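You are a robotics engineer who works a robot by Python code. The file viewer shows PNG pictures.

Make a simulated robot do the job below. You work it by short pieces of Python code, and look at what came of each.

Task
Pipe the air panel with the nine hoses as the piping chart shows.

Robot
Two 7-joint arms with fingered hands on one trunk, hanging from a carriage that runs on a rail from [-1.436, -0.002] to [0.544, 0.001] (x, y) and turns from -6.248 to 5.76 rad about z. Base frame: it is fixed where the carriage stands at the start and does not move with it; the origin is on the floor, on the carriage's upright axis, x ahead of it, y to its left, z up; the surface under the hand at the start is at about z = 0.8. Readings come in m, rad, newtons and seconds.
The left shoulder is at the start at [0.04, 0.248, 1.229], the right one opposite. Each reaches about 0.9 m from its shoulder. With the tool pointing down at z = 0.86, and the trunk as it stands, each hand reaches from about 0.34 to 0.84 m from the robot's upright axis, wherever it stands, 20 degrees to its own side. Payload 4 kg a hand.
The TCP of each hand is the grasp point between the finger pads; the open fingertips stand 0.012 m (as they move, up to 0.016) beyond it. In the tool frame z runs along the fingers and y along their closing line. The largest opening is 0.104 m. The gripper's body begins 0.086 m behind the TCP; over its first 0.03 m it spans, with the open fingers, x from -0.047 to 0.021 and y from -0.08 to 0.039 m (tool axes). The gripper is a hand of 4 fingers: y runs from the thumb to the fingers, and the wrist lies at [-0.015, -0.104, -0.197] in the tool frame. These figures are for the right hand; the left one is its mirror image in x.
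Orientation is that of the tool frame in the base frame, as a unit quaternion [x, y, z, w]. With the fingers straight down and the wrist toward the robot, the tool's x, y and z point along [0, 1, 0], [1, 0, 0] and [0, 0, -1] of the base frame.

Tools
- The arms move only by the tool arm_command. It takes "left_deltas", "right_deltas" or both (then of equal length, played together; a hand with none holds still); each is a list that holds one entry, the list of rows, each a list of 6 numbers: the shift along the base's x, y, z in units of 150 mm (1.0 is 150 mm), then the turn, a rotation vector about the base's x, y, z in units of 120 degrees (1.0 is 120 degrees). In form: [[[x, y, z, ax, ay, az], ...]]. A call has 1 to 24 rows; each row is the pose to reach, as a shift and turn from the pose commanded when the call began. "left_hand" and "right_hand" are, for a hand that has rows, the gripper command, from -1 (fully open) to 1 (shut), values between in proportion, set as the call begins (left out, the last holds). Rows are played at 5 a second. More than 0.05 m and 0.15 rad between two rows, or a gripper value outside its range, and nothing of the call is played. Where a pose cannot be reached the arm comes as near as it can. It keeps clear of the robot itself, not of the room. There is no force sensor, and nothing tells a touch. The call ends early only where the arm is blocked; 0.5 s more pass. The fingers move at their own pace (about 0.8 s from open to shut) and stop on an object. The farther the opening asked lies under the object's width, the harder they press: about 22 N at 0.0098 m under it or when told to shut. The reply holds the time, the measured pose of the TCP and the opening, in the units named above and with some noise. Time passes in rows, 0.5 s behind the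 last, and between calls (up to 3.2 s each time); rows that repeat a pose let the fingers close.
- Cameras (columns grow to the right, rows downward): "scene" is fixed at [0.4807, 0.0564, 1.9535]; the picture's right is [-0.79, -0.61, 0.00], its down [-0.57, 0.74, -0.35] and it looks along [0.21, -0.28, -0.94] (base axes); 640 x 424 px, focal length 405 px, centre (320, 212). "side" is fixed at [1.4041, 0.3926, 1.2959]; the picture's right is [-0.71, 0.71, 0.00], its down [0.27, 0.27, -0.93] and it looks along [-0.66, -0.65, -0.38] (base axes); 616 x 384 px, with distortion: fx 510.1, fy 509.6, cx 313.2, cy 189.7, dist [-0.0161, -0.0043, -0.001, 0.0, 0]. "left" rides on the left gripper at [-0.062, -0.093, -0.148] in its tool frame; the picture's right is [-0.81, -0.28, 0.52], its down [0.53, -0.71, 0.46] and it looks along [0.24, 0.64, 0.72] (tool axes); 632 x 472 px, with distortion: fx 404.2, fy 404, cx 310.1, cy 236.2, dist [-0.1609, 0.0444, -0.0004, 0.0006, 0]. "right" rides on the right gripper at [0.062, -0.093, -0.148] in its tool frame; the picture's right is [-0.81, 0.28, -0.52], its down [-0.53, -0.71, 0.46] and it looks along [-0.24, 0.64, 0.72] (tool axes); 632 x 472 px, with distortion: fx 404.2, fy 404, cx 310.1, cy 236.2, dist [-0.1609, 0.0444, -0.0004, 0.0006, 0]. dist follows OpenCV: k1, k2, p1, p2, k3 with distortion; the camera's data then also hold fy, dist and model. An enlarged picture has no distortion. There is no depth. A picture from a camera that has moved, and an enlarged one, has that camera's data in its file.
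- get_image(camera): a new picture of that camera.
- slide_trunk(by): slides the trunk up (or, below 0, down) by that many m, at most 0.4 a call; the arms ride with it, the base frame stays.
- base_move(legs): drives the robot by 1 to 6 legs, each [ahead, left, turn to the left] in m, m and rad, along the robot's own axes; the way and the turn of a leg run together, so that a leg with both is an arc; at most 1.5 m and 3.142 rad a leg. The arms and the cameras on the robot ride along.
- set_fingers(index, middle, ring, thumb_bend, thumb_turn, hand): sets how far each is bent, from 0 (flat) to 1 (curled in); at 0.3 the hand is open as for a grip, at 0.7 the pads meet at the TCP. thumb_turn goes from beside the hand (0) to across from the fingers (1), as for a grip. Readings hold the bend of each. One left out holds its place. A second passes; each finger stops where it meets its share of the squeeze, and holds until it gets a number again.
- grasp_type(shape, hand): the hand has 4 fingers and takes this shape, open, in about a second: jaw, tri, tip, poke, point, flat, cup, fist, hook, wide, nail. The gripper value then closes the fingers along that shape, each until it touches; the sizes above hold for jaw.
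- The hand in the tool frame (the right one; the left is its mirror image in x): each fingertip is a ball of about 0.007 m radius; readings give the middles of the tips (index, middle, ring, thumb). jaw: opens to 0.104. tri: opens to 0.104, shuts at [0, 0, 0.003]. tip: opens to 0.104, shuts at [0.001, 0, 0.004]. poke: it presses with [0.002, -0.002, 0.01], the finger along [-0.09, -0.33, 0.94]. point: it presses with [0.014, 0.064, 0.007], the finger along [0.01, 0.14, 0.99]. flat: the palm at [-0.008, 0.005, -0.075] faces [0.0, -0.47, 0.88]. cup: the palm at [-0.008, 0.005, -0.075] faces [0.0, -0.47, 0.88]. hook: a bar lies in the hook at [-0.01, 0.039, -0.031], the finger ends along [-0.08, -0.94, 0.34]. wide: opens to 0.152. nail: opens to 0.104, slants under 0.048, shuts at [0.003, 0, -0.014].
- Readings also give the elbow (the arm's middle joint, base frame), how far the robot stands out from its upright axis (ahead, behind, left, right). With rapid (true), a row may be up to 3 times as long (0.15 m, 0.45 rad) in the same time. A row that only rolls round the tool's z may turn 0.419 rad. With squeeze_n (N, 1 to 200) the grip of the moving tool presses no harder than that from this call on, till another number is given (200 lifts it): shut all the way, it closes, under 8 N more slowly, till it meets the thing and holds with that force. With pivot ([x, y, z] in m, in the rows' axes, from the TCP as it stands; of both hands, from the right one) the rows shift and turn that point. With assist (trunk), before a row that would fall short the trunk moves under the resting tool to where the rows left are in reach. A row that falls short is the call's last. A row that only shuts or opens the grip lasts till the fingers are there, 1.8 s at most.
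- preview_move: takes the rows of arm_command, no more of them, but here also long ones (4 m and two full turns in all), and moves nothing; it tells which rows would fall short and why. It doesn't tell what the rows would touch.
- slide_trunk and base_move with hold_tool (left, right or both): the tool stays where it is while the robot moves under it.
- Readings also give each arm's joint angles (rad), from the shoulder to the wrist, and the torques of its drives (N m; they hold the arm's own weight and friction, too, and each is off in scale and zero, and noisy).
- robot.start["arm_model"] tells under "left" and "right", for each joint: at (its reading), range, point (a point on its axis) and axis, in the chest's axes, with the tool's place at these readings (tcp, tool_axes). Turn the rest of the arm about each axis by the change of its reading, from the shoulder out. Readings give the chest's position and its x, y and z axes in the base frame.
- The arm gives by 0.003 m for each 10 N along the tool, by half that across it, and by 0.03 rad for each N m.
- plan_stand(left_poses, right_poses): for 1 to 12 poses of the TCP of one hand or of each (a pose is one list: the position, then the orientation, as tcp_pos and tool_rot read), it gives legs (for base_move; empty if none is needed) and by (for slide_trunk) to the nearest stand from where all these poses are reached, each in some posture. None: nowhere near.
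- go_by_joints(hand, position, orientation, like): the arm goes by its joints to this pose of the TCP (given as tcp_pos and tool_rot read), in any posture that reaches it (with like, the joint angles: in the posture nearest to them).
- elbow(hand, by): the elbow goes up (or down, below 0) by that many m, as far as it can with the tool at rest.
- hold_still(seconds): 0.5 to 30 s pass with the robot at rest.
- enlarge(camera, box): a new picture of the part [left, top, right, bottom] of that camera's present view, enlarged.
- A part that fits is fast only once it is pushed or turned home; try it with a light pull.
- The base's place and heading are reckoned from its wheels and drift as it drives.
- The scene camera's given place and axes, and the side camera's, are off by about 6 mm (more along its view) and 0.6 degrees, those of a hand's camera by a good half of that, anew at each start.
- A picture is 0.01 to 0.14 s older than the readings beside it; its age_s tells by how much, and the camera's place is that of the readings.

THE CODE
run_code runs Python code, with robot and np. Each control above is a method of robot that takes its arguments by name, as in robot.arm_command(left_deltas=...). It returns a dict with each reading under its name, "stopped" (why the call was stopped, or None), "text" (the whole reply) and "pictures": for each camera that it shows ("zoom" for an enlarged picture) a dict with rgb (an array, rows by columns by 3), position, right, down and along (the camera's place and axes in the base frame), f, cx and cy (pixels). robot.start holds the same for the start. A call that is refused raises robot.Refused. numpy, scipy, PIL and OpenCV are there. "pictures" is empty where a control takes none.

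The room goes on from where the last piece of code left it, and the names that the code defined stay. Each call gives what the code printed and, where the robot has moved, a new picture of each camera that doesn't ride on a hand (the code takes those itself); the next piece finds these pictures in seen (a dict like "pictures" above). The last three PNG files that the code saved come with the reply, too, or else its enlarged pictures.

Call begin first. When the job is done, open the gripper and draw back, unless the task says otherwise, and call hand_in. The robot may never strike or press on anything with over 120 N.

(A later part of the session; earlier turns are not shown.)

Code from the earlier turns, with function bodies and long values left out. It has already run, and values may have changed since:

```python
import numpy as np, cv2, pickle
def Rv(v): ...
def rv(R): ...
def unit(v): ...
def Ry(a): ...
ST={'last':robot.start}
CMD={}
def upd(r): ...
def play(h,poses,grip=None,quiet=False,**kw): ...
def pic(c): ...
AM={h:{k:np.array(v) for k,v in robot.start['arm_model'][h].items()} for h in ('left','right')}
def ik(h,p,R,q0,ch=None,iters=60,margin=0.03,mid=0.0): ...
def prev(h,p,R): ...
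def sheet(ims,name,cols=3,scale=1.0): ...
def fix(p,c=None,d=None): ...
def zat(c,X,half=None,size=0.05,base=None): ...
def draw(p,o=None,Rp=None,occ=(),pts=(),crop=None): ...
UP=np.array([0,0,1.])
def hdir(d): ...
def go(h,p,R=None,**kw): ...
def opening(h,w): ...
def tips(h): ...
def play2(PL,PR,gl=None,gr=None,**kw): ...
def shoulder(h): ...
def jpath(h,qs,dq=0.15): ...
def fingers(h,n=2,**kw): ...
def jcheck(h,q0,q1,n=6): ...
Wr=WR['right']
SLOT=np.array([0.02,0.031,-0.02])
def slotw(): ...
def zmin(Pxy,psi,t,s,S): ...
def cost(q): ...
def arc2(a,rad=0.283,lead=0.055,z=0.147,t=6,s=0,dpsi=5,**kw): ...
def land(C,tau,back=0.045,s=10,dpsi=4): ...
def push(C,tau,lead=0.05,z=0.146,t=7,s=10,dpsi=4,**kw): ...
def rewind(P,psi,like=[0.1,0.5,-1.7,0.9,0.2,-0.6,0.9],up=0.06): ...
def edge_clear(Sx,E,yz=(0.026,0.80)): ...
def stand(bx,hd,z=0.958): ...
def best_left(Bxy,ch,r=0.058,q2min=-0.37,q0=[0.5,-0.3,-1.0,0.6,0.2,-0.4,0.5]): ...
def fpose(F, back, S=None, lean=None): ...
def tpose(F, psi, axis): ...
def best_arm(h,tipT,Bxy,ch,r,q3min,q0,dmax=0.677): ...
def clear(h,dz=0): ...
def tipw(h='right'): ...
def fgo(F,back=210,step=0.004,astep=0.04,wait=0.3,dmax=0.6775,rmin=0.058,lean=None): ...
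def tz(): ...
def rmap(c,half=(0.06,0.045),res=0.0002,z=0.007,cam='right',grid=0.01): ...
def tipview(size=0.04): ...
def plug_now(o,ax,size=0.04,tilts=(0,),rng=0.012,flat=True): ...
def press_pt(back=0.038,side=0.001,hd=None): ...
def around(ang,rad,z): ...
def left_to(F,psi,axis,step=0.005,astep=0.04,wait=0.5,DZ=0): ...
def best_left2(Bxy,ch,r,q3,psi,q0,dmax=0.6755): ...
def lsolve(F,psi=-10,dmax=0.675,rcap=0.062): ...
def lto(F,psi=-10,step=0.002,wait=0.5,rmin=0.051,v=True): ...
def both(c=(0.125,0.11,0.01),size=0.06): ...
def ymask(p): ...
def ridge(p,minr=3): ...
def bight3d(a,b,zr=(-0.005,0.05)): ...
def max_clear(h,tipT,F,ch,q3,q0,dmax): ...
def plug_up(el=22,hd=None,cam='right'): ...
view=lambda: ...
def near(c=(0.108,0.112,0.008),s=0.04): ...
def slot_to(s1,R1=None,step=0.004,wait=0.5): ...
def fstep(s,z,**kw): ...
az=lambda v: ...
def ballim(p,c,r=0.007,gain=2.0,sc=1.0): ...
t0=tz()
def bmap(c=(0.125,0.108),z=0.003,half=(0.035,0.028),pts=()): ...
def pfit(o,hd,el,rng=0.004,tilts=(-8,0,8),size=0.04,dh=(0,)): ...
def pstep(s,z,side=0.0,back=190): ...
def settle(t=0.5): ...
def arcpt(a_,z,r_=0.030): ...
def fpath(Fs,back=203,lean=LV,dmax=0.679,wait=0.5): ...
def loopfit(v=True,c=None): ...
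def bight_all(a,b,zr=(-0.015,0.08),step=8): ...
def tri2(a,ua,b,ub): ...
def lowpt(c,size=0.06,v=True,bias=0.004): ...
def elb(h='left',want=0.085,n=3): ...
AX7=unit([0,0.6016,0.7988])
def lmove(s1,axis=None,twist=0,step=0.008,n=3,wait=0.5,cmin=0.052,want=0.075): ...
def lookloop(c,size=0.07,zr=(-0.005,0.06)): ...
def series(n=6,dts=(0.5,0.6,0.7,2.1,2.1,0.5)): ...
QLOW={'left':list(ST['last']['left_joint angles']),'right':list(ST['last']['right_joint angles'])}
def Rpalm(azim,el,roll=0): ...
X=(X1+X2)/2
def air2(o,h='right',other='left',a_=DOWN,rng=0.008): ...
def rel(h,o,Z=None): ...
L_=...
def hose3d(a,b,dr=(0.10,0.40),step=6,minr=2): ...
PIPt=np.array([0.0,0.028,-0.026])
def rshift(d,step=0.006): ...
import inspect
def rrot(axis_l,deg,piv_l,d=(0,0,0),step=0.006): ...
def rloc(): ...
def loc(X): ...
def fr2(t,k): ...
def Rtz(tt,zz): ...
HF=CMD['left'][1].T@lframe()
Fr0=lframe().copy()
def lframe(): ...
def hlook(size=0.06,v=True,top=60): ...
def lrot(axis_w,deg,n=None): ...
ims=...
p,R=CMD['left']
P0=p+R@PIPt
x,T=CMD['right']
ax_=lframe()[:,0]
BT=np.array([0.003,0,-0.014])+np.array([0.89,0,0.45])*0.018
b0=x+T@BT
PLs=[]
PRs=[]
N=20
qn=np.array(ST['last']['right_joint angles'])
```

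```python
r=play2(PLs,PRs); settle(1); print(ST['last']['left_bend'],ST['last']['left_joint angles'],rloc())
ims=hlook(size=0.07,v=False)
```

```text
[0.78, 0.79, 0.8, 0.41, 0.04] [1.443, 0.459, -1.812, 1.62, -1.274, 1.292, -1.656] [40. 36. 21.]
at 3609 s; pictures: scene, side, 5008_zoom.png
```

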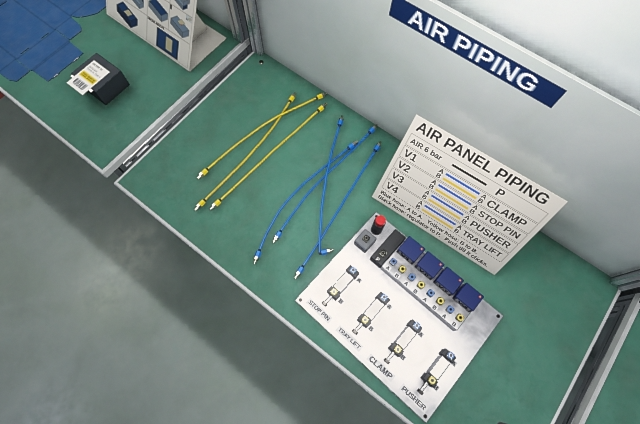

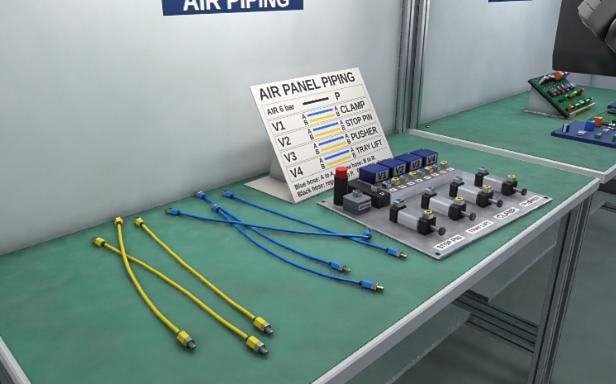

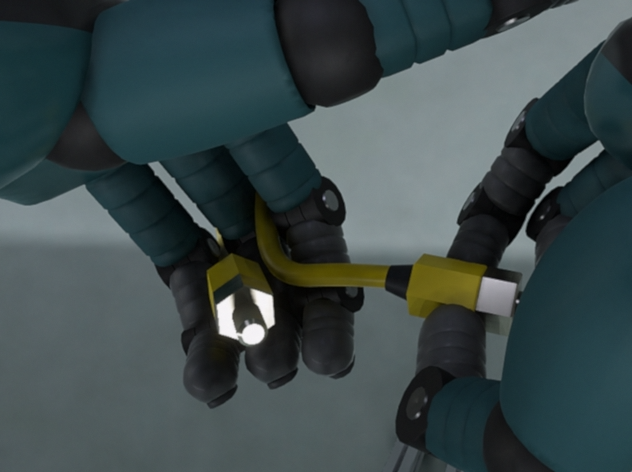

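```python
x,T=CMD['right']
g=1-2*0.034/0.104
r=play('right',[(x,T)]*5,grip=g); settle(0.5); ims+=hlook(size=0.07,v=False)
r=go('right',x-T[:,2]*0.05+lframe()@np.array([0.015,0,0]),T,step=0.008); settle(1.5)
print(ST['last']['left_bend'],ST['last']['right_opening'],rloc())
ims+=hlook(size=0.09,v=True)
sheet([ims[0],ims[2],ims[4],ims[1],ims[3],ims[5]],'a.png',cols=3)
```

```text
[0.78, 0.79, 0.8, 0.41, 0.04] 0.0341 [47. 74. 52.]
[[13, 38, 55], [1, 16, 49], [3, -7, 37], [5, 3, 36], [10, 15, 34], [8, 8, 31]]
at 3616 s; pictures: scene, side, a.png
```

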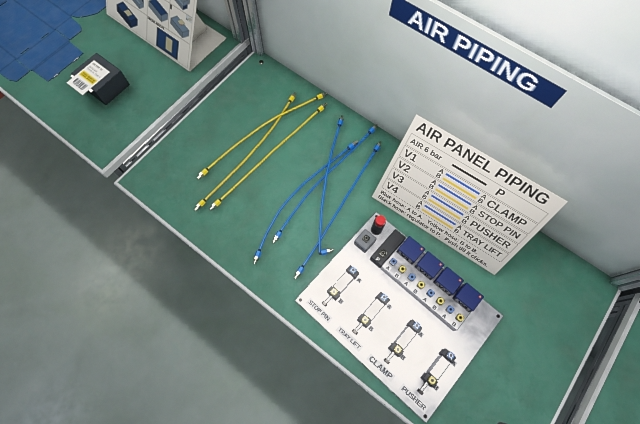

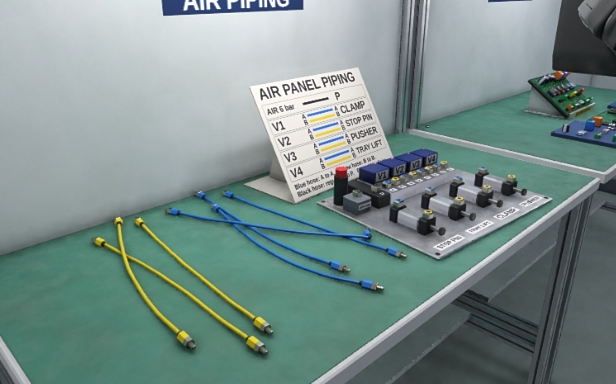

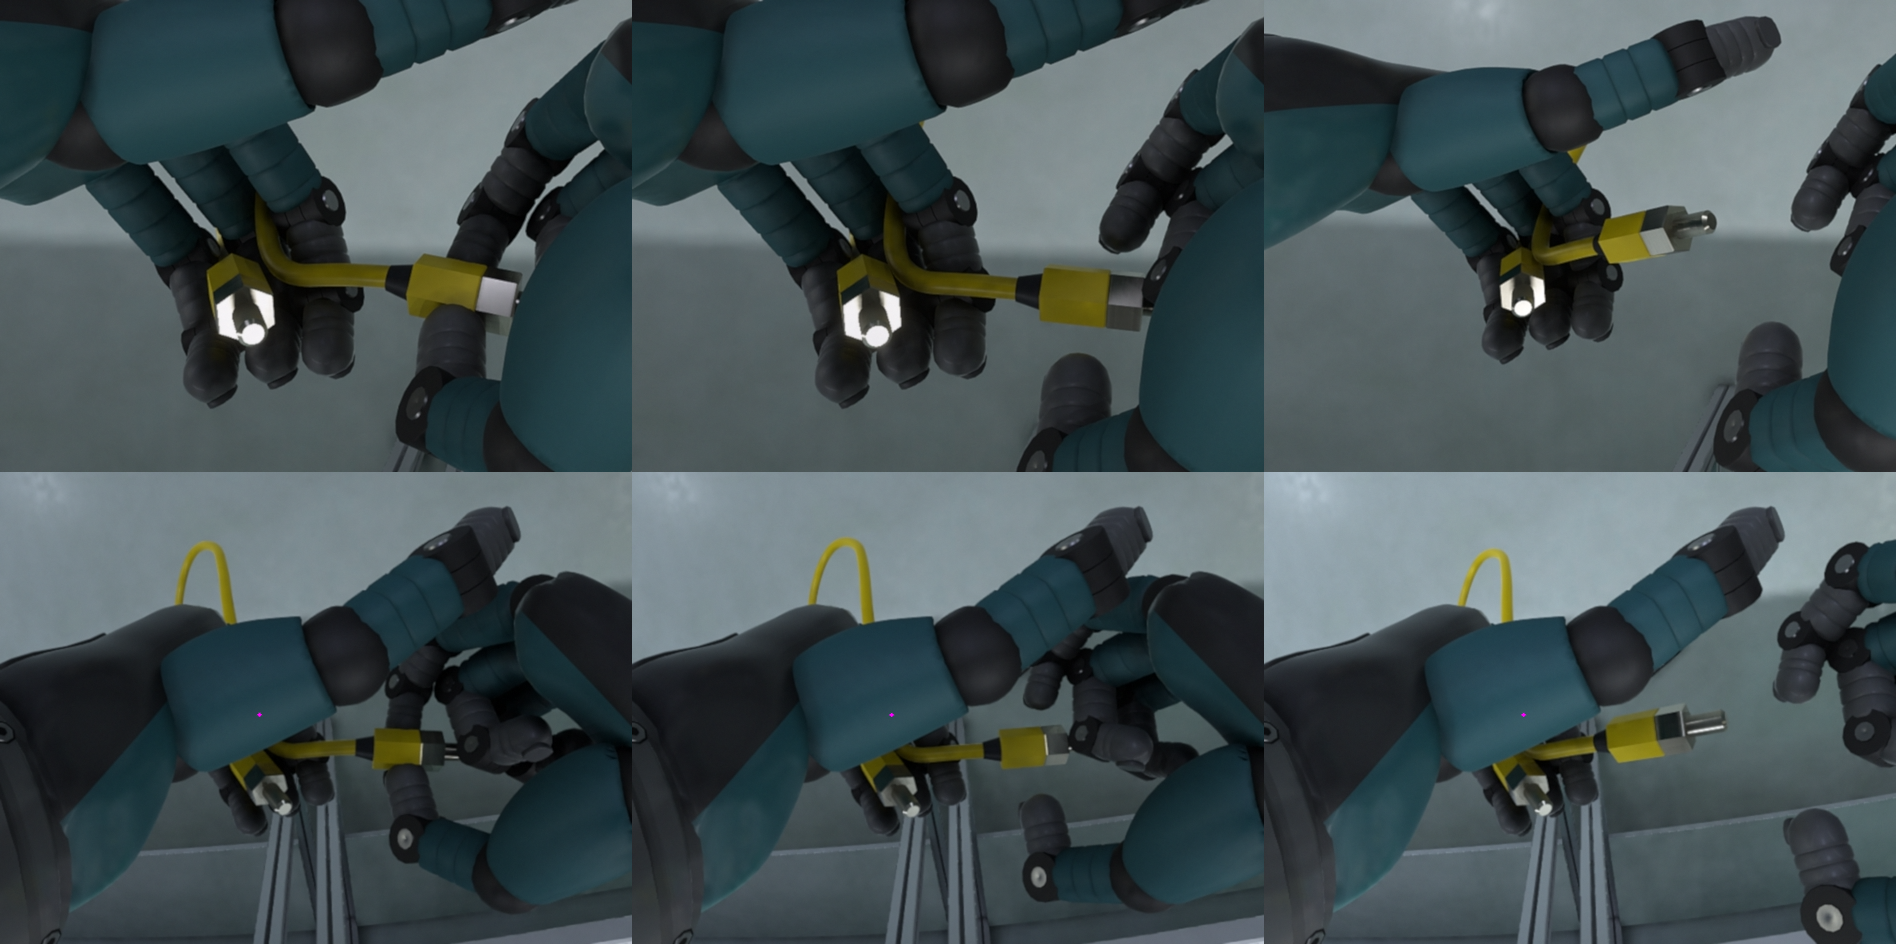

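```python
p,R=CMD['left']; P0=p+R@PIPt; Fr=lframe()
r=go('right',P0+Fr@np.array([0.085,0.15,0.03]),None,step=0.02)
T1=Rtz((0,0,-1),(-0.55,-0.83,0)); x1=P0+Fr@np.array([0.055,0.14,-0.06])
print(prev('right',x1,T1)[:80])
r=go('right',x1,T1,step=0.02,astep=0.12); settle(1)
print(rloc(),ST['last']['right_joint angles'])
a=fix(pic('right')); b=fix(pic('left')); sheet([a,b],'a.png')
```

```text
every row is in reach
right fingertips at the last pose, as now bent (base frame
[ 55. 140. -60.] [0.684, 0.691, -1.243, 1.059, -0.524, 1.648, -0.552]
at 3623 s; pictures: scene, side, a.png
```

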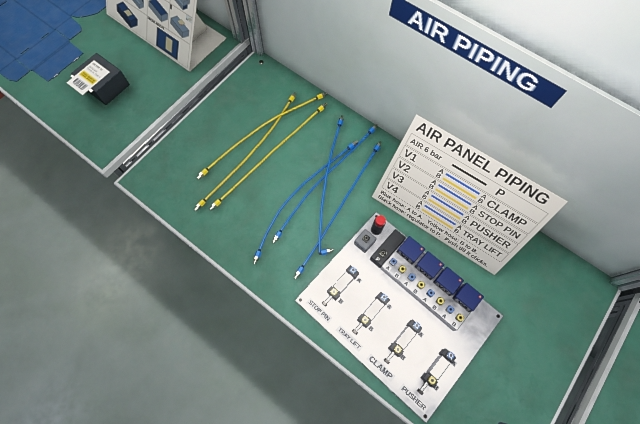

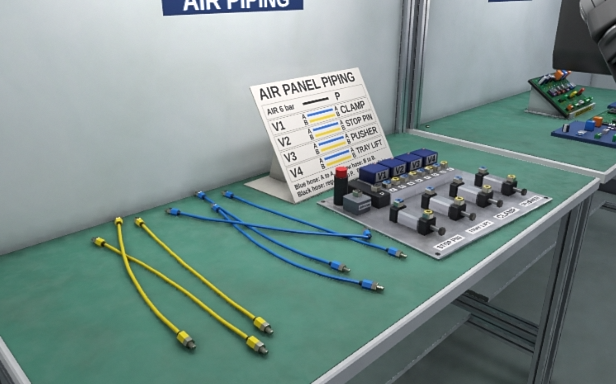

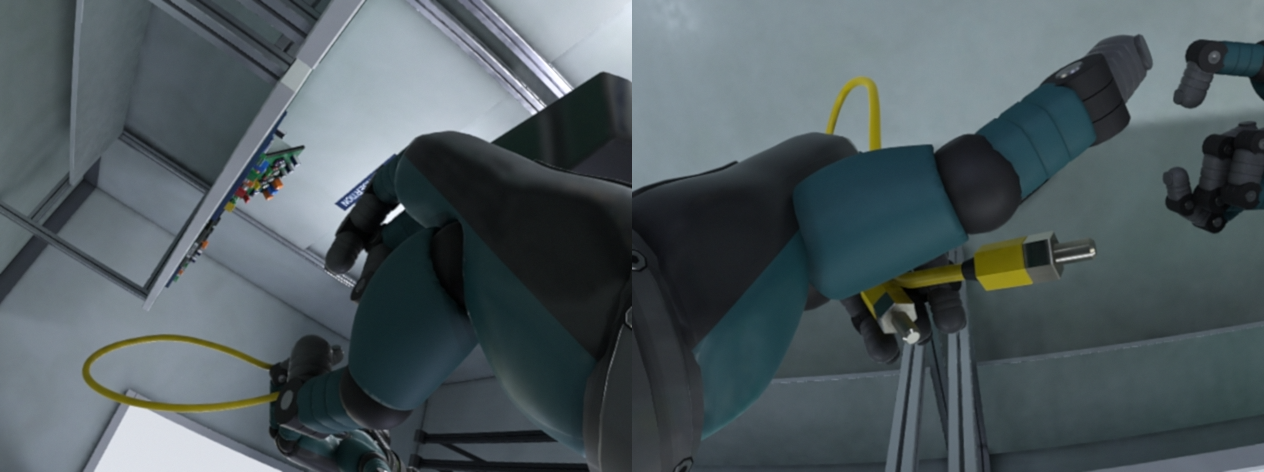

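```python
def loop3d(a,b,step=2,dr=(0.12,0.55),pr=8):
    H_=hose3d(a,b,dr=dr,step=step,minr=1.5); H_=H_[(H_[:,3]<0.0085)&(H_[:,3]>0.0035)]; return H_[:,:3]
r=go('right',P0+Fr@np.array([-0.02,0.14,-0.09]),Rtz((0,0,-1),(-0.25,-0.97,0)),step=0.02); settle(1); a=fix(pic('right'))
r=go('right',P0+Fr@np.array([-0.085,0.13,-0.09]),Rtz((0,0,-1),(-0.05,-0.97,0)),step=0.02); settle(1); b=fix(pic('right'))
X=loop3d(a,b); L_=loc(X); print(L_[np.argsort(-L_[:,2])][::4].astype(int).tolist()); print(ST['last']['right_joint angles'])
sheet([draw(a,pts=list(X)),draw(b,pts=list(X))],'a.png')
```

```text
NOT MOVED right hand would fall short: row 2 (row 2: joint 6 at its end (1 is at the shoulder); short by 0.037 m and 0.157 rad; the last pose is in reach with the trunk moved by -0.25 m; with assist the robot looks for a place from which the rows are in reach)
right fingertips at the last pose, as now bent (base frame): [[0.077, 0.482, 0.816], [0.102, 0.517, 0.827], [0.11, 0.522, 0.843], [0.066, 0.53, 0.816]]
NOT MOVED right hand would fall short: row 1, 2 (row 1: joint 6 at its end (1 is at the shoulder); short by 0.023 m and 0.087 rad; no clear posture reaches the last pose from here; with assist the robot looks for a place from which the rows are in reach)
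right fingertips at the last pose, as now bent (base frame): [[0.041, 0.539, 0.816], [0.059, 0.578, 0.827], [0.066, 0.584, 0.843], [0.021, 0.583, 0.816]]
Traceback (most recent call last):
  File "code395", line 5, in <module>
    X=loop3d(a,b); L_=loc(X); print(L_[np.argsort(-L_[:,2])][::4].astype(int).tolist()); print(ST['last']['right_joint angles'])
  File "code395", line 2, in loop3d
    H_=hose3d(a,b,dr=dr,step=step,minr=1.5); H_=H_[(H_[:,3]<0.0085)&(H_[:,3]>0.0035)]; return H_[:,:3]
                                                    ~~^^^^^
IndexError: too many indices for array: array is 1-dimensional, but 2 were indexed
at 3625 s; pictures: scene, side
```

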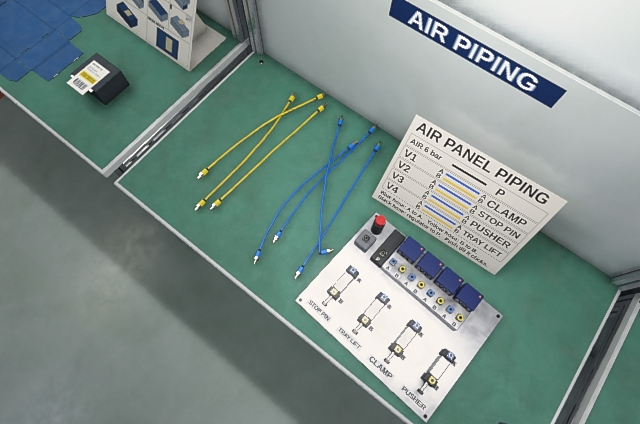

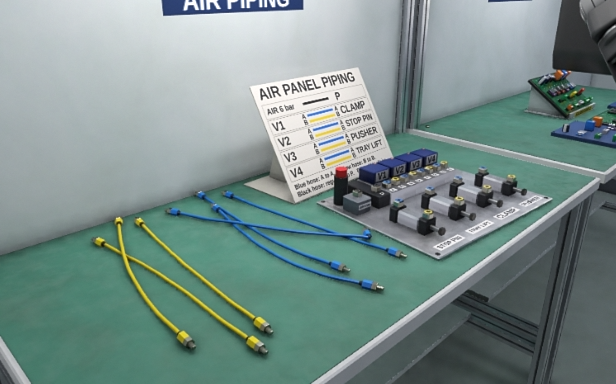

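```python
a=fix(pic('right'))
r=go('right',P0+Fr@np.array([0.09,0.075,-0.09]),Rtz((0,0,-1),(-0.8,-0.6,0)),step=0.02); settle(1); b=fix(pic('right'))
X=loop3d(a,b); L_=loc(X); print(L_[np.argsort(-L_[:,2])][::4].astype(int).tolist()); print(ST['last']['right_joint angles'])
sheet([draw(a,pts=list(X)),draw(b,pts=list(X))],'a.png')
```

```text
[[-104, -183, 34], [-29, 4, -8], [-34, 5, -14], [-36, 7, -19], [-39, 9, -24], [-42, 10, -30], [-41, 13, -33], [6, 48, -35], [-15, -38, -36], [-15, -39, -38], [-48, 12, -40], [-49, 13, -43], [-16, -39, -45], [-52, 14, -48], [-18, -42, -48], [-50, 17, -50], [-20, -45, -52], [-55, 15, -54], [-56, 15, -56], [7, 65, -58], [-22, -47, -60], [-22, -47, -62], [-58, 16, -62], [-61, 14, -63], [-56, 18, -64], [-57, 18, -65], [-58, 18, -66], [-60, 17, -68], [-62, 16, -70], [7, 75, -72], [-27, -52, -74], [7, 76, -75], [-28, -52, -77], [-64, 17, -78], [-66, 16, -80], [-29, -51, -82], [-31, -53, -84], [-32, -53, -85], [-69, 16, -88], [-69, 16, -90], [-35, -54, -91], [-70, 16, -93], [4, 83, -94], [-72, 14, -95], [-40, -54, -98], [-40, -54, -100], [0, 83, -101], [-41, -52, -103], [-42, -52, -105], [-3, 81, -106], [-76, 10, -107], [-47, -53, -109], [-164, -188, -110], [-8, 77, -112], [-155, -168, -113], [-10, 75, -114], [-51, -49, -116], [-53, -50, -117], [-147, -150, -118], [-17, 68, -119], [-55, -48, -121], [-22, 63, -122], [-142, -139, -123], [-25, 58, -124], [-60, -45, -126], [-29, 53, -126], [-61, -45, -127], [-33, 49, -128], [-36, 45, -129], [-80, -4, -130], [-79, -5, -131], [-116, -87, -132], [-67, -36, -133], [-52, 24, -134], [-82, -16, -134], [-54, 21, -134], [-110, -80, -135], [-64, 4, -136], [-85, -26, -136], [-96, -55, -136], [-73, -32, -136], [-71, -33, -136], [-70, -11, -137], [-74, -17, -137], [-89, -34, -137], [-75, -37, -137], [-78, -30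, -138], [-79, -35, -138], [-85, -34, -138]]
[0.367, 0.859, -1.164, 1.485, -0.414, 1.11, -0.672]
at 3628 s; pictures: scene, side, a.png
```

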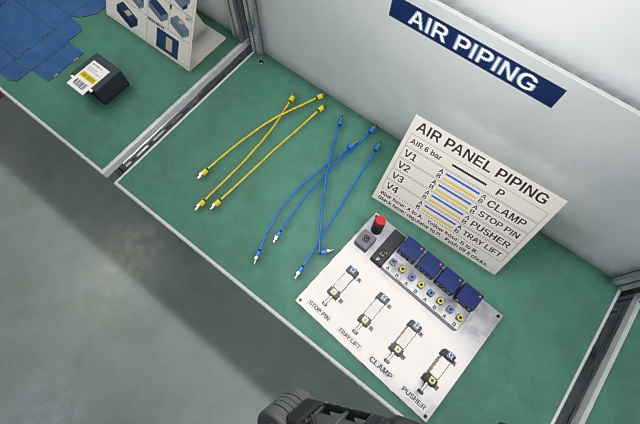

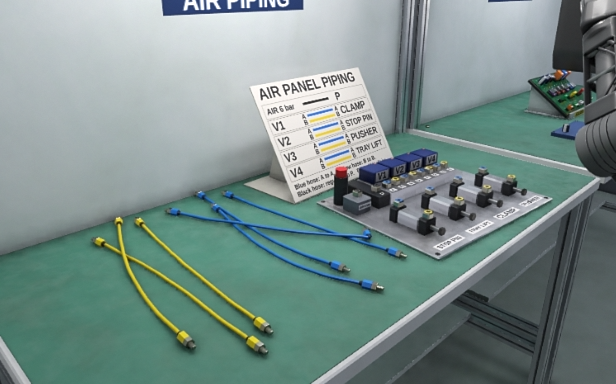

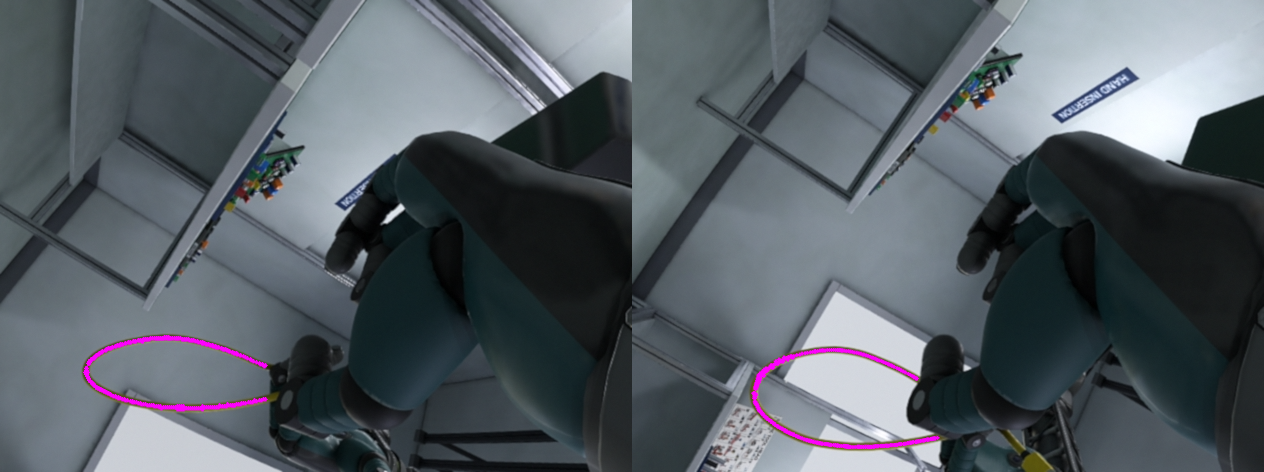

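```python
hd_=unit([-0.45,0.15,-0.88]); G_=np.array([-57,16,-60.])/1000; qn=np.array(ST['last']['right_joint angles']); NPt=np.array([0.003,0,-0.012])
print(AM['right']['range'].T)
for zz in [(-0.8,-0.6,0),(-0.9,-0.4,0),(-0.65,-0.75,0),(-1,-0.2,0)]:
  for ph in (0,20):
    T1=Rtz(hd_,zz)@Ry(ph); o=[]
    for d in (0,0.06):
        x1=P0+Fr@(G_+hd_*d)-T1@NPt; q,e=ik('right',x1,T1,qn); o+=[np.round(q,2),round(e,3)]
    print(zz,ph,np.round(T1[:,2]@Fr,2),*o)
```

```text
[[-1.1519 -0.4014 -2.5656  0.0349 -2.8623 -2.0071 -3.002 ]
 [ 2.9671  2.5656  2.5656  2.5133  2.8623  2.0071  3.002 ]]
(-0.8, -0.6, 0) 0 [-0.7  -0.67  0.25] [ 0.6   0.45 -1.14  1.14 -0.61  1.11 -0.92] 0.0 [ 0.66  0.23 -1.14  0.67 -0.6   1.31 -1.07] 0.0
(-0.8, -0.6, 0) 20 [-0.82 -0.57 -0.07] [ 0.71  0.6  -1.31  1.45 -0.77  0.75 -0.46] 0.0 [ 0.69  0.44 -1.27  1.13 -0.73  0.87 -0.61] 0.0
(-0.9, -0.4, 0) 0 [-0.81 -0.49  0.33] [ 0.46  0.47 -1.06  1.23 -0.5   0.97 -1.03] 0.0 [ 0.53  0.27 -1.05  0.81 -0.5   1.16 -1.14] 0.0
(-0.9, -0.4, 0) 20 [-0.91 -0.41  0.01] [ 0.57  0.62 -1.23  1.52 -0.65  0.56 -0.57] 0.0 [ 0.56  0.47 -1.19  1.22 -0.61  0.7  -0.7 ] 0.0
(-0.65, -0.75, 0) 0 [-0.58 -0.8   0.16] [ 0.72  0.4  -1.21  1.04 -0.7   1.27 -0.85] 0.0 [ 0.79  0.12 -1.21  0.45 -0.7   1.49 -1.06] 0.0
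(-0.65, -0.75, 0) 20 [-0.7  -0.7  -0.15] [ 0.81  0.56 -1.35  1.36 -0.86  0.93 -0.4 ] 0.0 [ 0.79  0.39 -1.33  1.03 -0.82  1.03 -0.57] 0.0
(-1, -0.2, 0) 0 [-0.87 -0.28  0.4 ] [ 0.31  0.43 -0.95  1.29 -0.39  0.85 -1.19] 0.0 [ 0.4   0.26 -0.95  0.89 -0.38  1.05 -1.27] 0.0
(-1, -0.2, 0) 20 [-0.97 -0.21  0.07] [ 0.39  0.59 -1.1   1.57 -0.49  0.42 -0.76] 0.0 [ 0.4   0.45 -1.06  1.28 -0.47  0.57 -0.86] 0.0
at 3628 s; pictures: none, as the robot has not moved
```

```python
T1=Rtz(hd_,(-0.8,-0.6,0))@Ry(8); xg=P0+Fr@G_+T1[:,2]*0.0
upd(robot.grasp_type(shape='tri',hand='right')); 
r=go('right',xg-T1[:,2]*0.09,T1,step=0.02,grip=opening('right',0.04)); settle(0.5)
r=go('right',xg-T1[:,2]*0.04,T1,step=0.015); settle(0.5); a=fix(pic('right'))
r=go('right',xg,T1,step=0.01); settle(1); b=fix(pic('right')); c=fix(pic('left'))
print(ST['last']['right_opening'],ST['last']['right_fingertips'])
line=[P0+Fr@(G_+hd_*d) for d in np.arange(-0.03,0.031,0.01)]
sheet([draw(a,pts=line),draw(b,pts=line),draw(c,pts=line)],'a.png')
```

```text
0.0418 [[0.0094, 0.0274, 0.0043], [-0.0089, 0.0281, 0.0038], [-0.0248, -0.0075, -0.0556], [-0.0004, -0.0278, 0.0028]]
at 3635 s; pictures: scene, side, a.png
```

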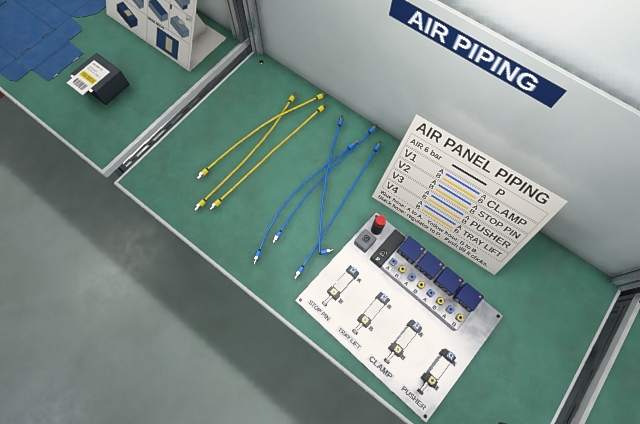

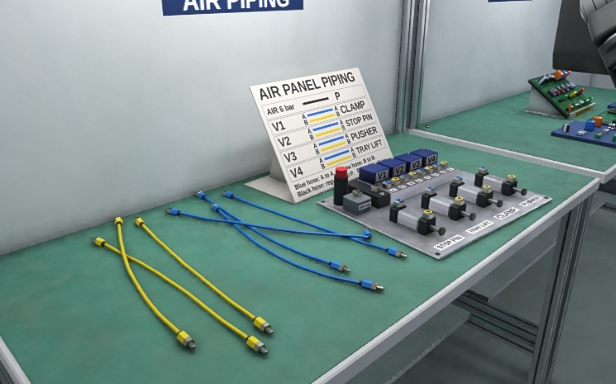

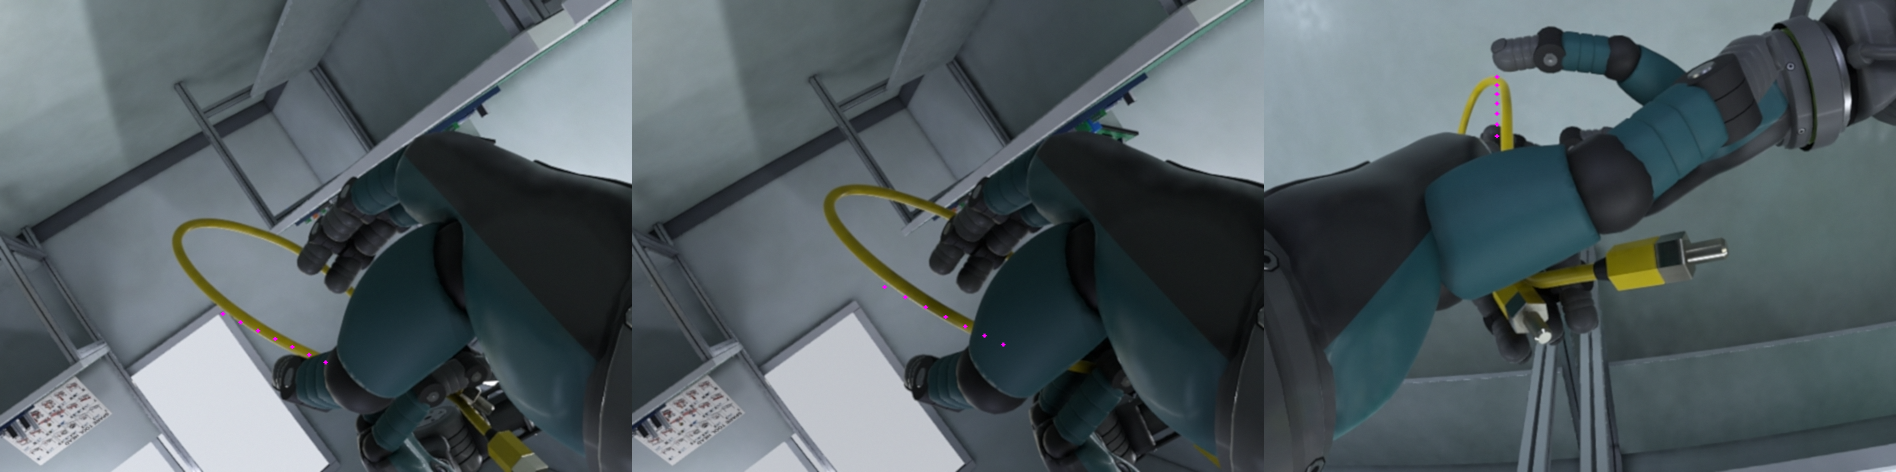

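```python
x,T=CMD['right']; r=go('right',x-T[:,2]*0.004,T)
x,T=CMD['right']; r=play('right',[(x,T)]*8,grip=1.0,squeeze_n=5); settle(0.5); print(ST['last']['right_opening'],ST['last']['left_bend'])
ims=[pic('right'),pic('left')]
rshift(hd_*20,step=0.004); print(ST['last']['right_opening'],ST['last']['left_bend'])
ims+=[pic('right'),pic('left')]
sheet(ims,'a.png',cols=2)
```

```text
0.0 [0.78, 0.79, 0.8, 0.41, 0.04]
0.0 [0.78, 0.79, 0.8, 0.41, 0.04]
at 3642 s; pictures: scene, side, a.png
```

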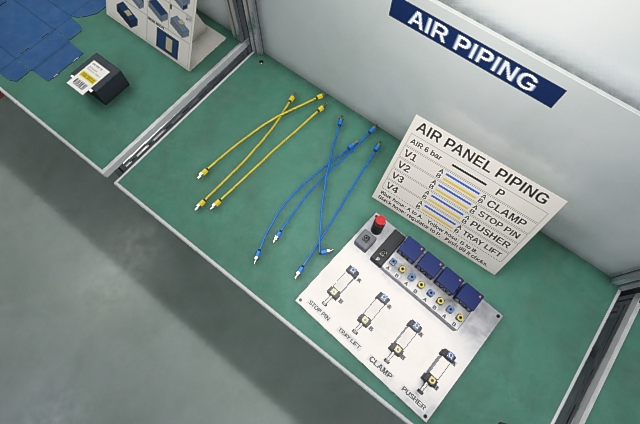

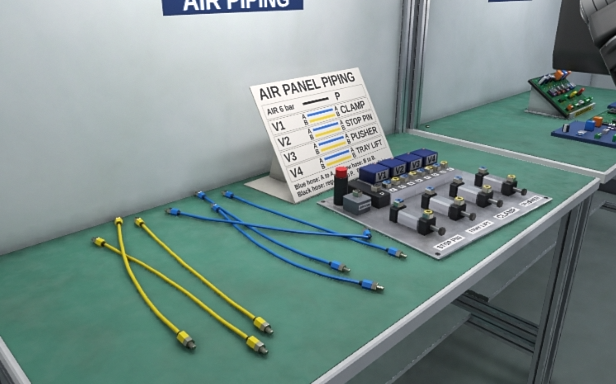

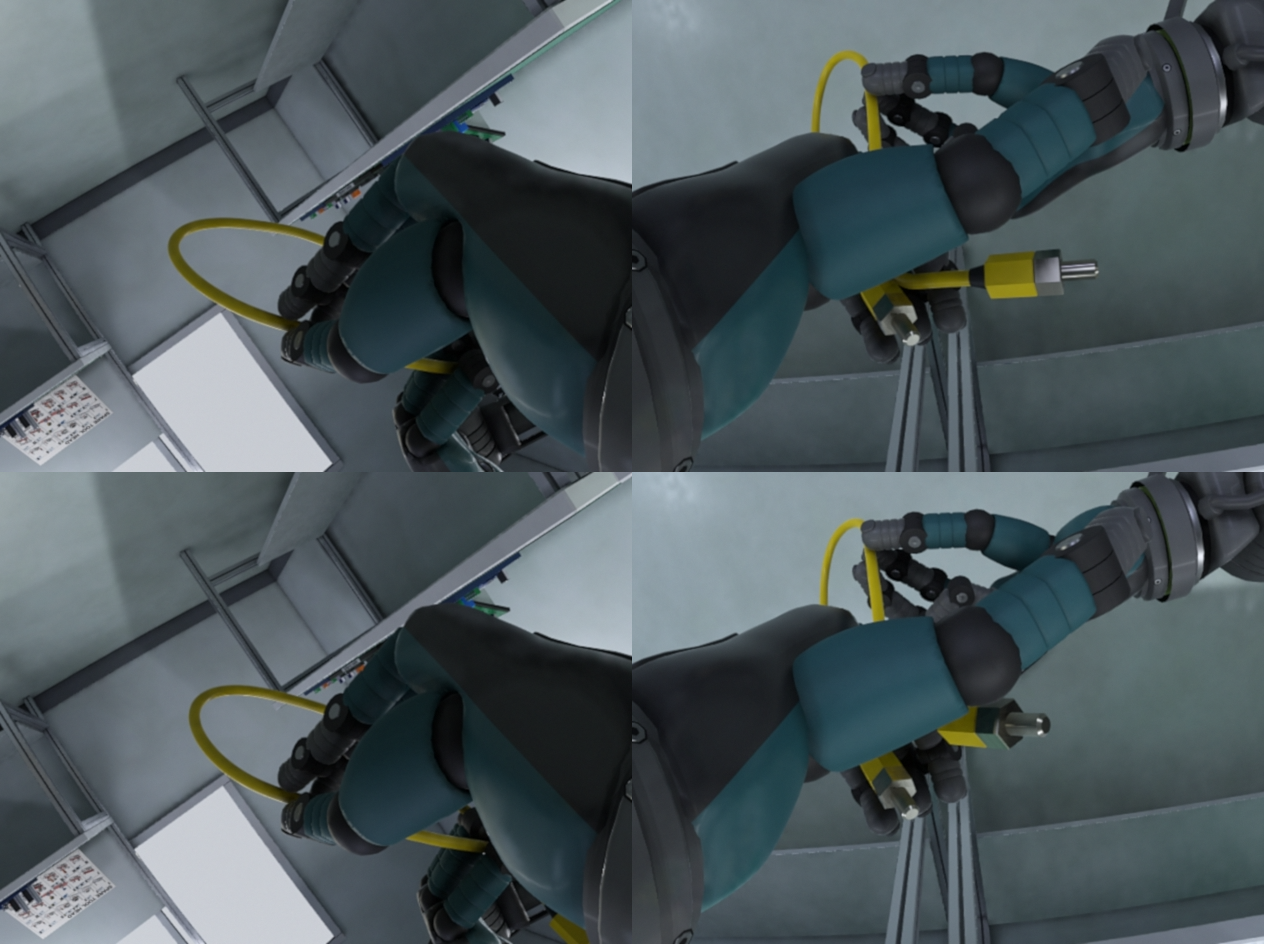

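```python
ims=[]
for i in range(2):
    rshift(unit([-0.35,0.05,-0.93])*15,step=0.004); print(ST['last']['right_opening'],ST['last']['left_bend'])
    ims+=[np.clip(zat('right',P0+Fr@np.array([-0.02,0,0.01]),size=0.06)['rgb']*1.6,0,255),pic('left')]
sheet(ims,'a.png',cols=2)
```

```text
0.0 [0.78, 0.79, 0.8, 0.41, 0.04]
0.0 [0.78, 0.79, 0.8, 0.41, 0.04]
at 3646 s; pictures: scene, side, a.png
```

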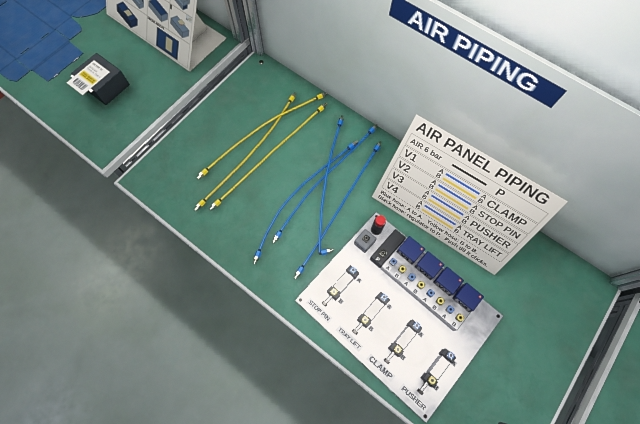

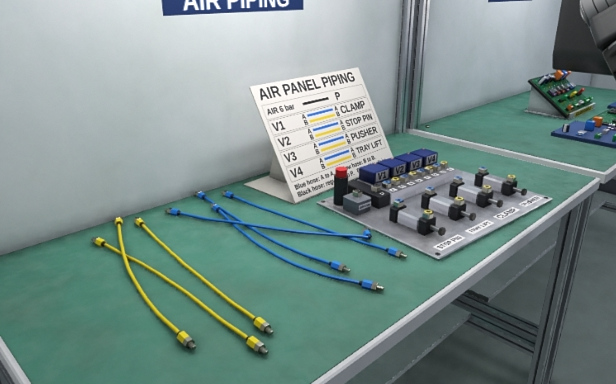

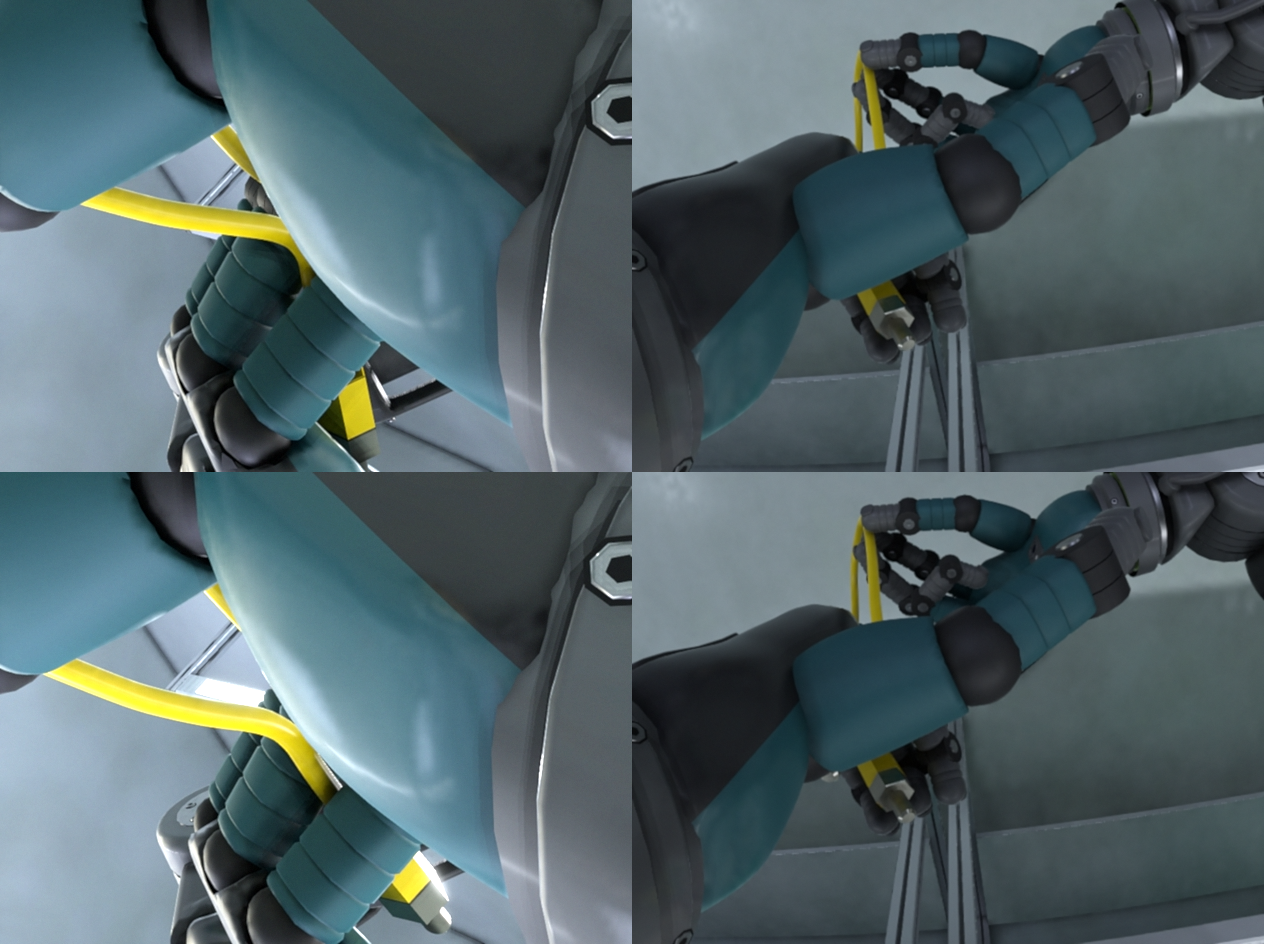

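```python
x,T=CMD['right']; r=play('right',[(x,T)]*5,grip=opening('right',0.05),squeeze_n=200)
r=go('right',x-T[:,2]*0.09,T,step=0.015); settle(1)
def loopviews(z0=-0.11):
    p,R=CMD['left']; P0=p+R@PIPt; Fr=lframe()
    r=go('right',P0+Fr@np.array([0.09,0.075,z0]),Rtz((0,0,-1),(-0.8,-0.6,0)),step=0.03); settle(1); b=fix(pic('right'))
    r=go('right',P0+Fr@np.array([0.055,0.14,z0+0.02]),Rtz((0,0,-1),(-0.6,-0.8,0)),step=0.03); settle(1); a=fix(pic('right'))
    X=loop3d(a,b); L_=loc(X); print(L_[np.argsort(-L_[:,2])][::5].astype(int).tolist())
    return [draw(a,pts=list(X[::2])),draw(b,pts=list(X[::2])),pic('left')]
sheet(loopviews(),'a.png'); print(ST['last']['left_bend'])
```

```text
[[-32, -28, 58], [-27, -12, 48], [-28, -7, 42], [-41, 7, -31], [-50, 7, -38], [-54, 8, -44], [-59, 9, -50], [-63, 9, -55], [-64, 10, -57], [-69, 8, -61], [-70, 9, -64], [11, 66, -67], [-15, -43, -69], [-75, 9, -73], [-77, 8, -77], [-80, 8, -81], [-16, -44, -84], [-17, -45, -87], [-17, -45, -91], [-18, -45, -96], [-19, -46, -100], [-20, -45, -105], [-88, 3, -108], [-89, 2, -113], [-24, -46, -116], [-26, -47, -121], [-90, -1, -124], [-30, -49, -127], [-30, -48, -130], [-87, -6, -135], [-34, -47, -139], [-36, -47, -142], [-38, -46, -145], [2, 85, -147], [2, 84, -148], [-3, 77, -150], [-81, -18, -151], [-44, -45, -152], [-79, -20, -153], [-12, 62, -154], [-140, -157, -155], [-132, -139, -155], [-16, 54, -156], [-78, -26, -157], [-103, -89, -158], [-21, 45, -158], [-85, -48, -159], [-107, -99, -159], [-102, -91, -159], [-30, 29, -159], [-95, -72, -160], [-69, -19, -160], [-82, -50, -160], [-67, -22, -160], [-97, -82, -160], [-85, -57, -160], [-92, -74, -161], [-66, -22, -161], [-73, -37, -161], [-45, 0, -161], [-40, 13, -161], [-98, -86, -161], [-85, -58, -161], [-71, -39, -162], [-62, -25,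 -162], [-63, -24, -162], [-88, -71, -162], [-77, -50, -162], [-82, -62, -162], [-47, -6, -162], [-59, -46, -162], [-51, -11, -162], [-61, -39, -162], [-67, -44, -163], [-68, -36, -163], [-84, -71, -163], [-74, -57, -163], [-57, -22, -163]]
[0.78, 0.79, 0.8, 0.41, 0.04]
at 3655 s; pictures: scene, side, a.png
```

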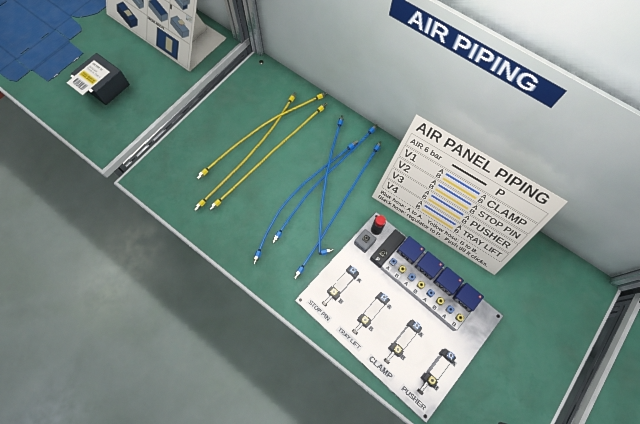

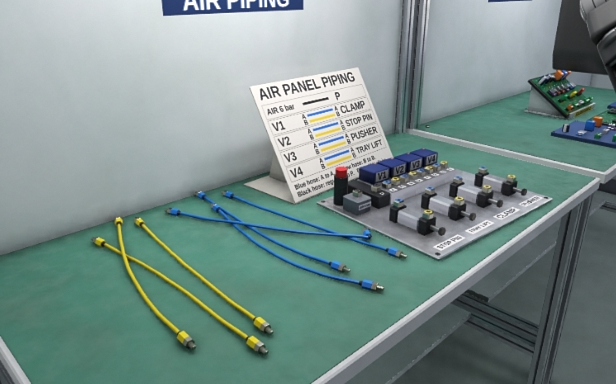

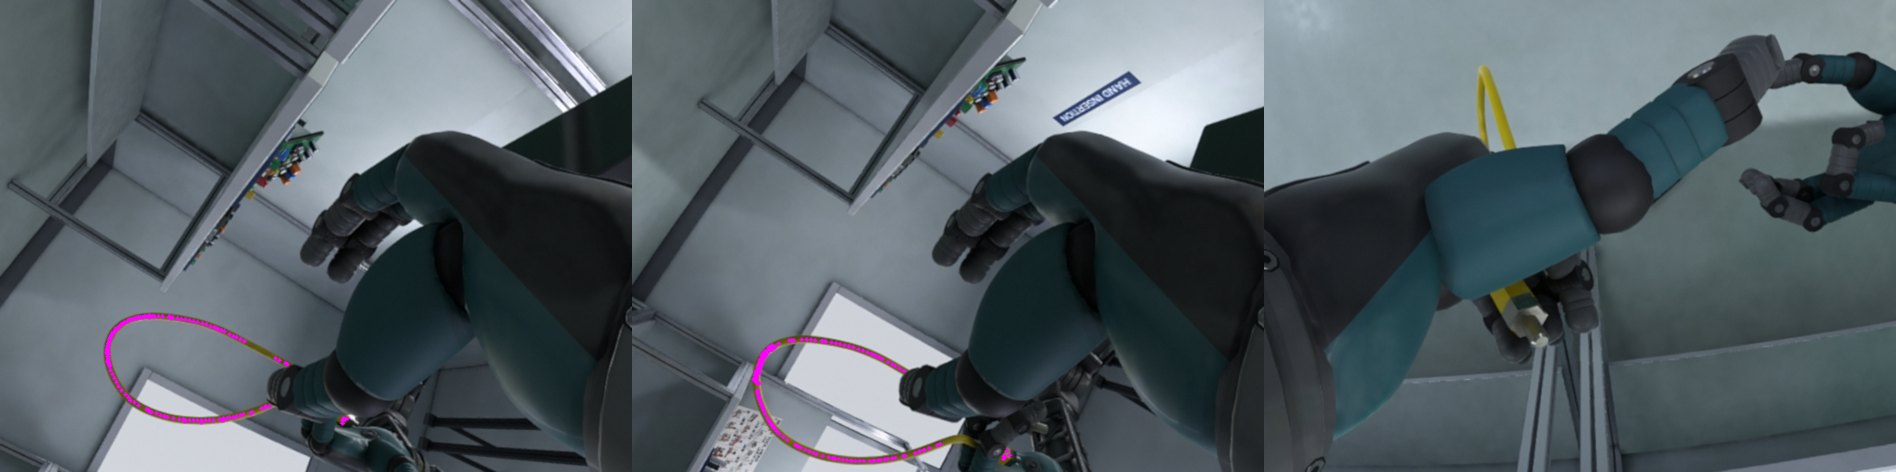

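```python
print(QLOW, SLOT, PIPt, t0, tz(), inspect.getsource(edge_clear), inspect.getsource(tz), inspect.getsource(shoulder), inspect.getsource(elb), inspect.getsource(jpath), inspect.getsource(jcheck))
Lh=np.array([-62,-33,-162.]); Dh=np.array([-0.84,0.55,0.2])
def Rloop(lean=(0.1,0.0),plane=110):
    return fr2((lean[0],lean[1],-1),hdir(plane))@fr2(Lh,Dh).T@HF.T
LT3=PIPt+HF@Lh/1000
SL=shoulder('left')-UP*(tz()-0.9565); print(SL,ST['last']['robot x, y, heading'])
for lean in [(0,0),(0.1,0),(0.2,0),(0.1,-0.15),(0.25,-0.15)]:
  for pl in (100,115):
    R_=Rloop(lean,pl); p_=np.array([0.105,0.101,0.003])-R_@LT3; w_=p_+R_@(Wr*[-1,1,1])
    print(lean,pl,'PIP',np.round(p_+R_@PIPt,3),'axis',np.round(R_@AX7,2),'wrist',np.round(w_,3),'d',round(np.linalg.norm(w_-SL),3),'cam',np.round(p_+R_@np.array([-0.062,-0.093,-0.148]),3),'thumb',np.round(p_+R_@np.array(ST['last']['left_fingertips'][3]),3))
```

```text
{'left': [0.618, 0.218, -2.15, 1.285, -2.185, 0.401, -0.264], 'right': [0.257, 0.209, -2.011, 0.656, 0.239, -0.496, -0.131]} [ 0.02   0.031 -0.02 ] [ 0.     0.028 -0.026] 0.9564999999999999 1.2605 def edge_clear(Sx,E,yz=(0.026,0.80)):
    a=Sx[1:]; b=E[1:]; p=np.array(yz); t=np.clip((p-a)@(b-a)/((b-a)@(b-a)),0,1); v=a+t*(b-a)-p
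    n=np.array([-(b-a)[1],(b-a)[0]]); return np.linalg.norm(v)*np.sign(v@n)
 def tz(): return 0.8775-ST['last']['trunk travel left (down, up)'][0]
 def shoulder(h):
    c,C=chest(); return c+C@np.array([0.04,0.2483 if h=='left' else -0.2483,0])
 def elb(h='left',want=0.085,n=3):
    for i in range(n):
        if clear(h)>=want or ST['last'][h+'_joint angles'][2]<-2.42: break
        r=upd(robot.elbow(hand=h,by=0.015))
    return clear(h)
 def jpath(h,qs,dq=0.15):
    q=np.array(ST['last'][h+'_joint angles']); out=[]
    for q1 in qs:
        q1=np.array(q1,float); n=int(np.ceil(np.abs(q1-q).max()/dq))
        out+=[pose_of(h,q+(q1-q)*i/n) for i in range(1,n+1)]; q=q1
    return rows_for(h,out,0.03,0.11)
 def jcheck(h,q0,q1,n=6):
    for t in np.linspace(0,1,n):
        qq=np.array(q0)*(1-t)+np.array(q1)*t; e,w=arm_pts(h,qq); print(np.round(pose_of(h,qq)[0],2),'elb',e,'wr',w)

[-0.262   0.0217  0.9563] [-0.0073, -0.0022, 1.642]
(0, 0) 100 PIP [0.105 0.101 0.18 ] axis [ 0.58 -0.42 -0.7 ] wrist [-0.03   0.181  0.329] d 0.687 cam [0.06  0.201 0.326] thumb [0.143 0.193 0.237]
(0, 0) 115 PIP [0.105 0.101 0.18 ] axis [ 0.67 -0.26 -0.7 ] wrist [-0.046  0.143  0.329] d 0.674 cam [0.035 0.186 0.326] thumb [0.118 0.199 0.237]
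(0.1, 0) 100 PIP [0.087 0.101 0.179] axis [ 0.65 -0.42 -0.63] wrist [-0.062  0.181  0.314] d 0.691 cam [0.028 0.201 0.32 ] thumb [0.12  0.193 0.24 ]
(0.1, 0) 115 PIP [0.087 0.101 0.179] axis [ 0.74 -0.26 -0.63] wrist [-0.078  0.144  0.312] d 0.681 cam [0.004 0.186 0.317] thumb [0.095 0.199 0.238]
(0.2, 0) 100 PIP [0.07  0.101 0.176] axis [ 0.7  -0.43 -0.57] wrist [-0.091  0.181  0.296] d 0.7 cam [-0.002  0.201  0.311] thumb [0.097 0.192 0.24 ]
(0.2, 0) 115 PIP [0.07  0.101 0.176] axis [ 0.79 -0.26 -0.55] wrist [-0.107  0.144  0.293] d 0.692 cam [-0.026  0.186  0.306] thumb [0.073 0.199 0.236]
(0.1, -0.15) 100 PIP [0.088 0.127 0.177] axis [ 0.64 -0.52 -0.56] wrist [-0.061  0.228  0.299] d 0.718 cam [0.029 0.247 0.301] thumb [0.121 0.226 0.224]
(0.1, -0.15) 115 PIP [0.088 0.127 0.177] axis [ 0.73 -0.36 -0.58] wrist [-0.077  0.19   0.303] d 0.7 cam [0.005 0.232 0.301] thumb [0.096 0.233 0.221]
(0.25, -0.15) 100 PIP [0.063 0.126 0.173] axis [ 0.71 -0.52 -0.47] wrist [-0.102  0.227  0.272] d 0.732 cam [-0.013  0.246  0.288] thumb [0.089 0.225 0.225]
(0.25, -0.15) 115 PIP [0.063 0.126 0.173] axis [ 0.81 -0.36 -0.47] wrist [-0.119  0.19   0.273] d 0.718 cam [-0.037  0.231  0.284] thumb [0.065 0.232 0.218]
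at 3655 s; pictures: none, as the robot has not moved
```

```python
p,R=CMD['left']; P0=p+R@PIPt; Fr=lframe()
G_=np.array([-68,9,-62.])/1000; T1=Rtz((-0.3,0.1,-0.95),(-0.85,-0.5,0))@Ry(8); xg=P0+Fr@G_+T1[:,2]*0.012
r=go('right',xg-T1[:,2]*0.08,T1,step=0.02,grip=opening('right',0.04)); 
r=go('right',xg,T1,step=0.012); settle(0.5); ims=[pic('right'),pic('left')]
x,T=CMD['right']; r=play('right',[(x,T)]*6,grip=1.0,squeeze_n=2); settle(0.5); print(ST['last']['right_opening'],ST['last']['left_bend'],rloc())
ims+=[pic('right'),pic('left')]
sheet(ims,'a.png',cols=2)
```

```text
0.0 [0.78, 0.79, 0.8, 0.41, 0.04] [-78.   3. -61.]
at 3663 s; pictures: scene, side, a.png
```

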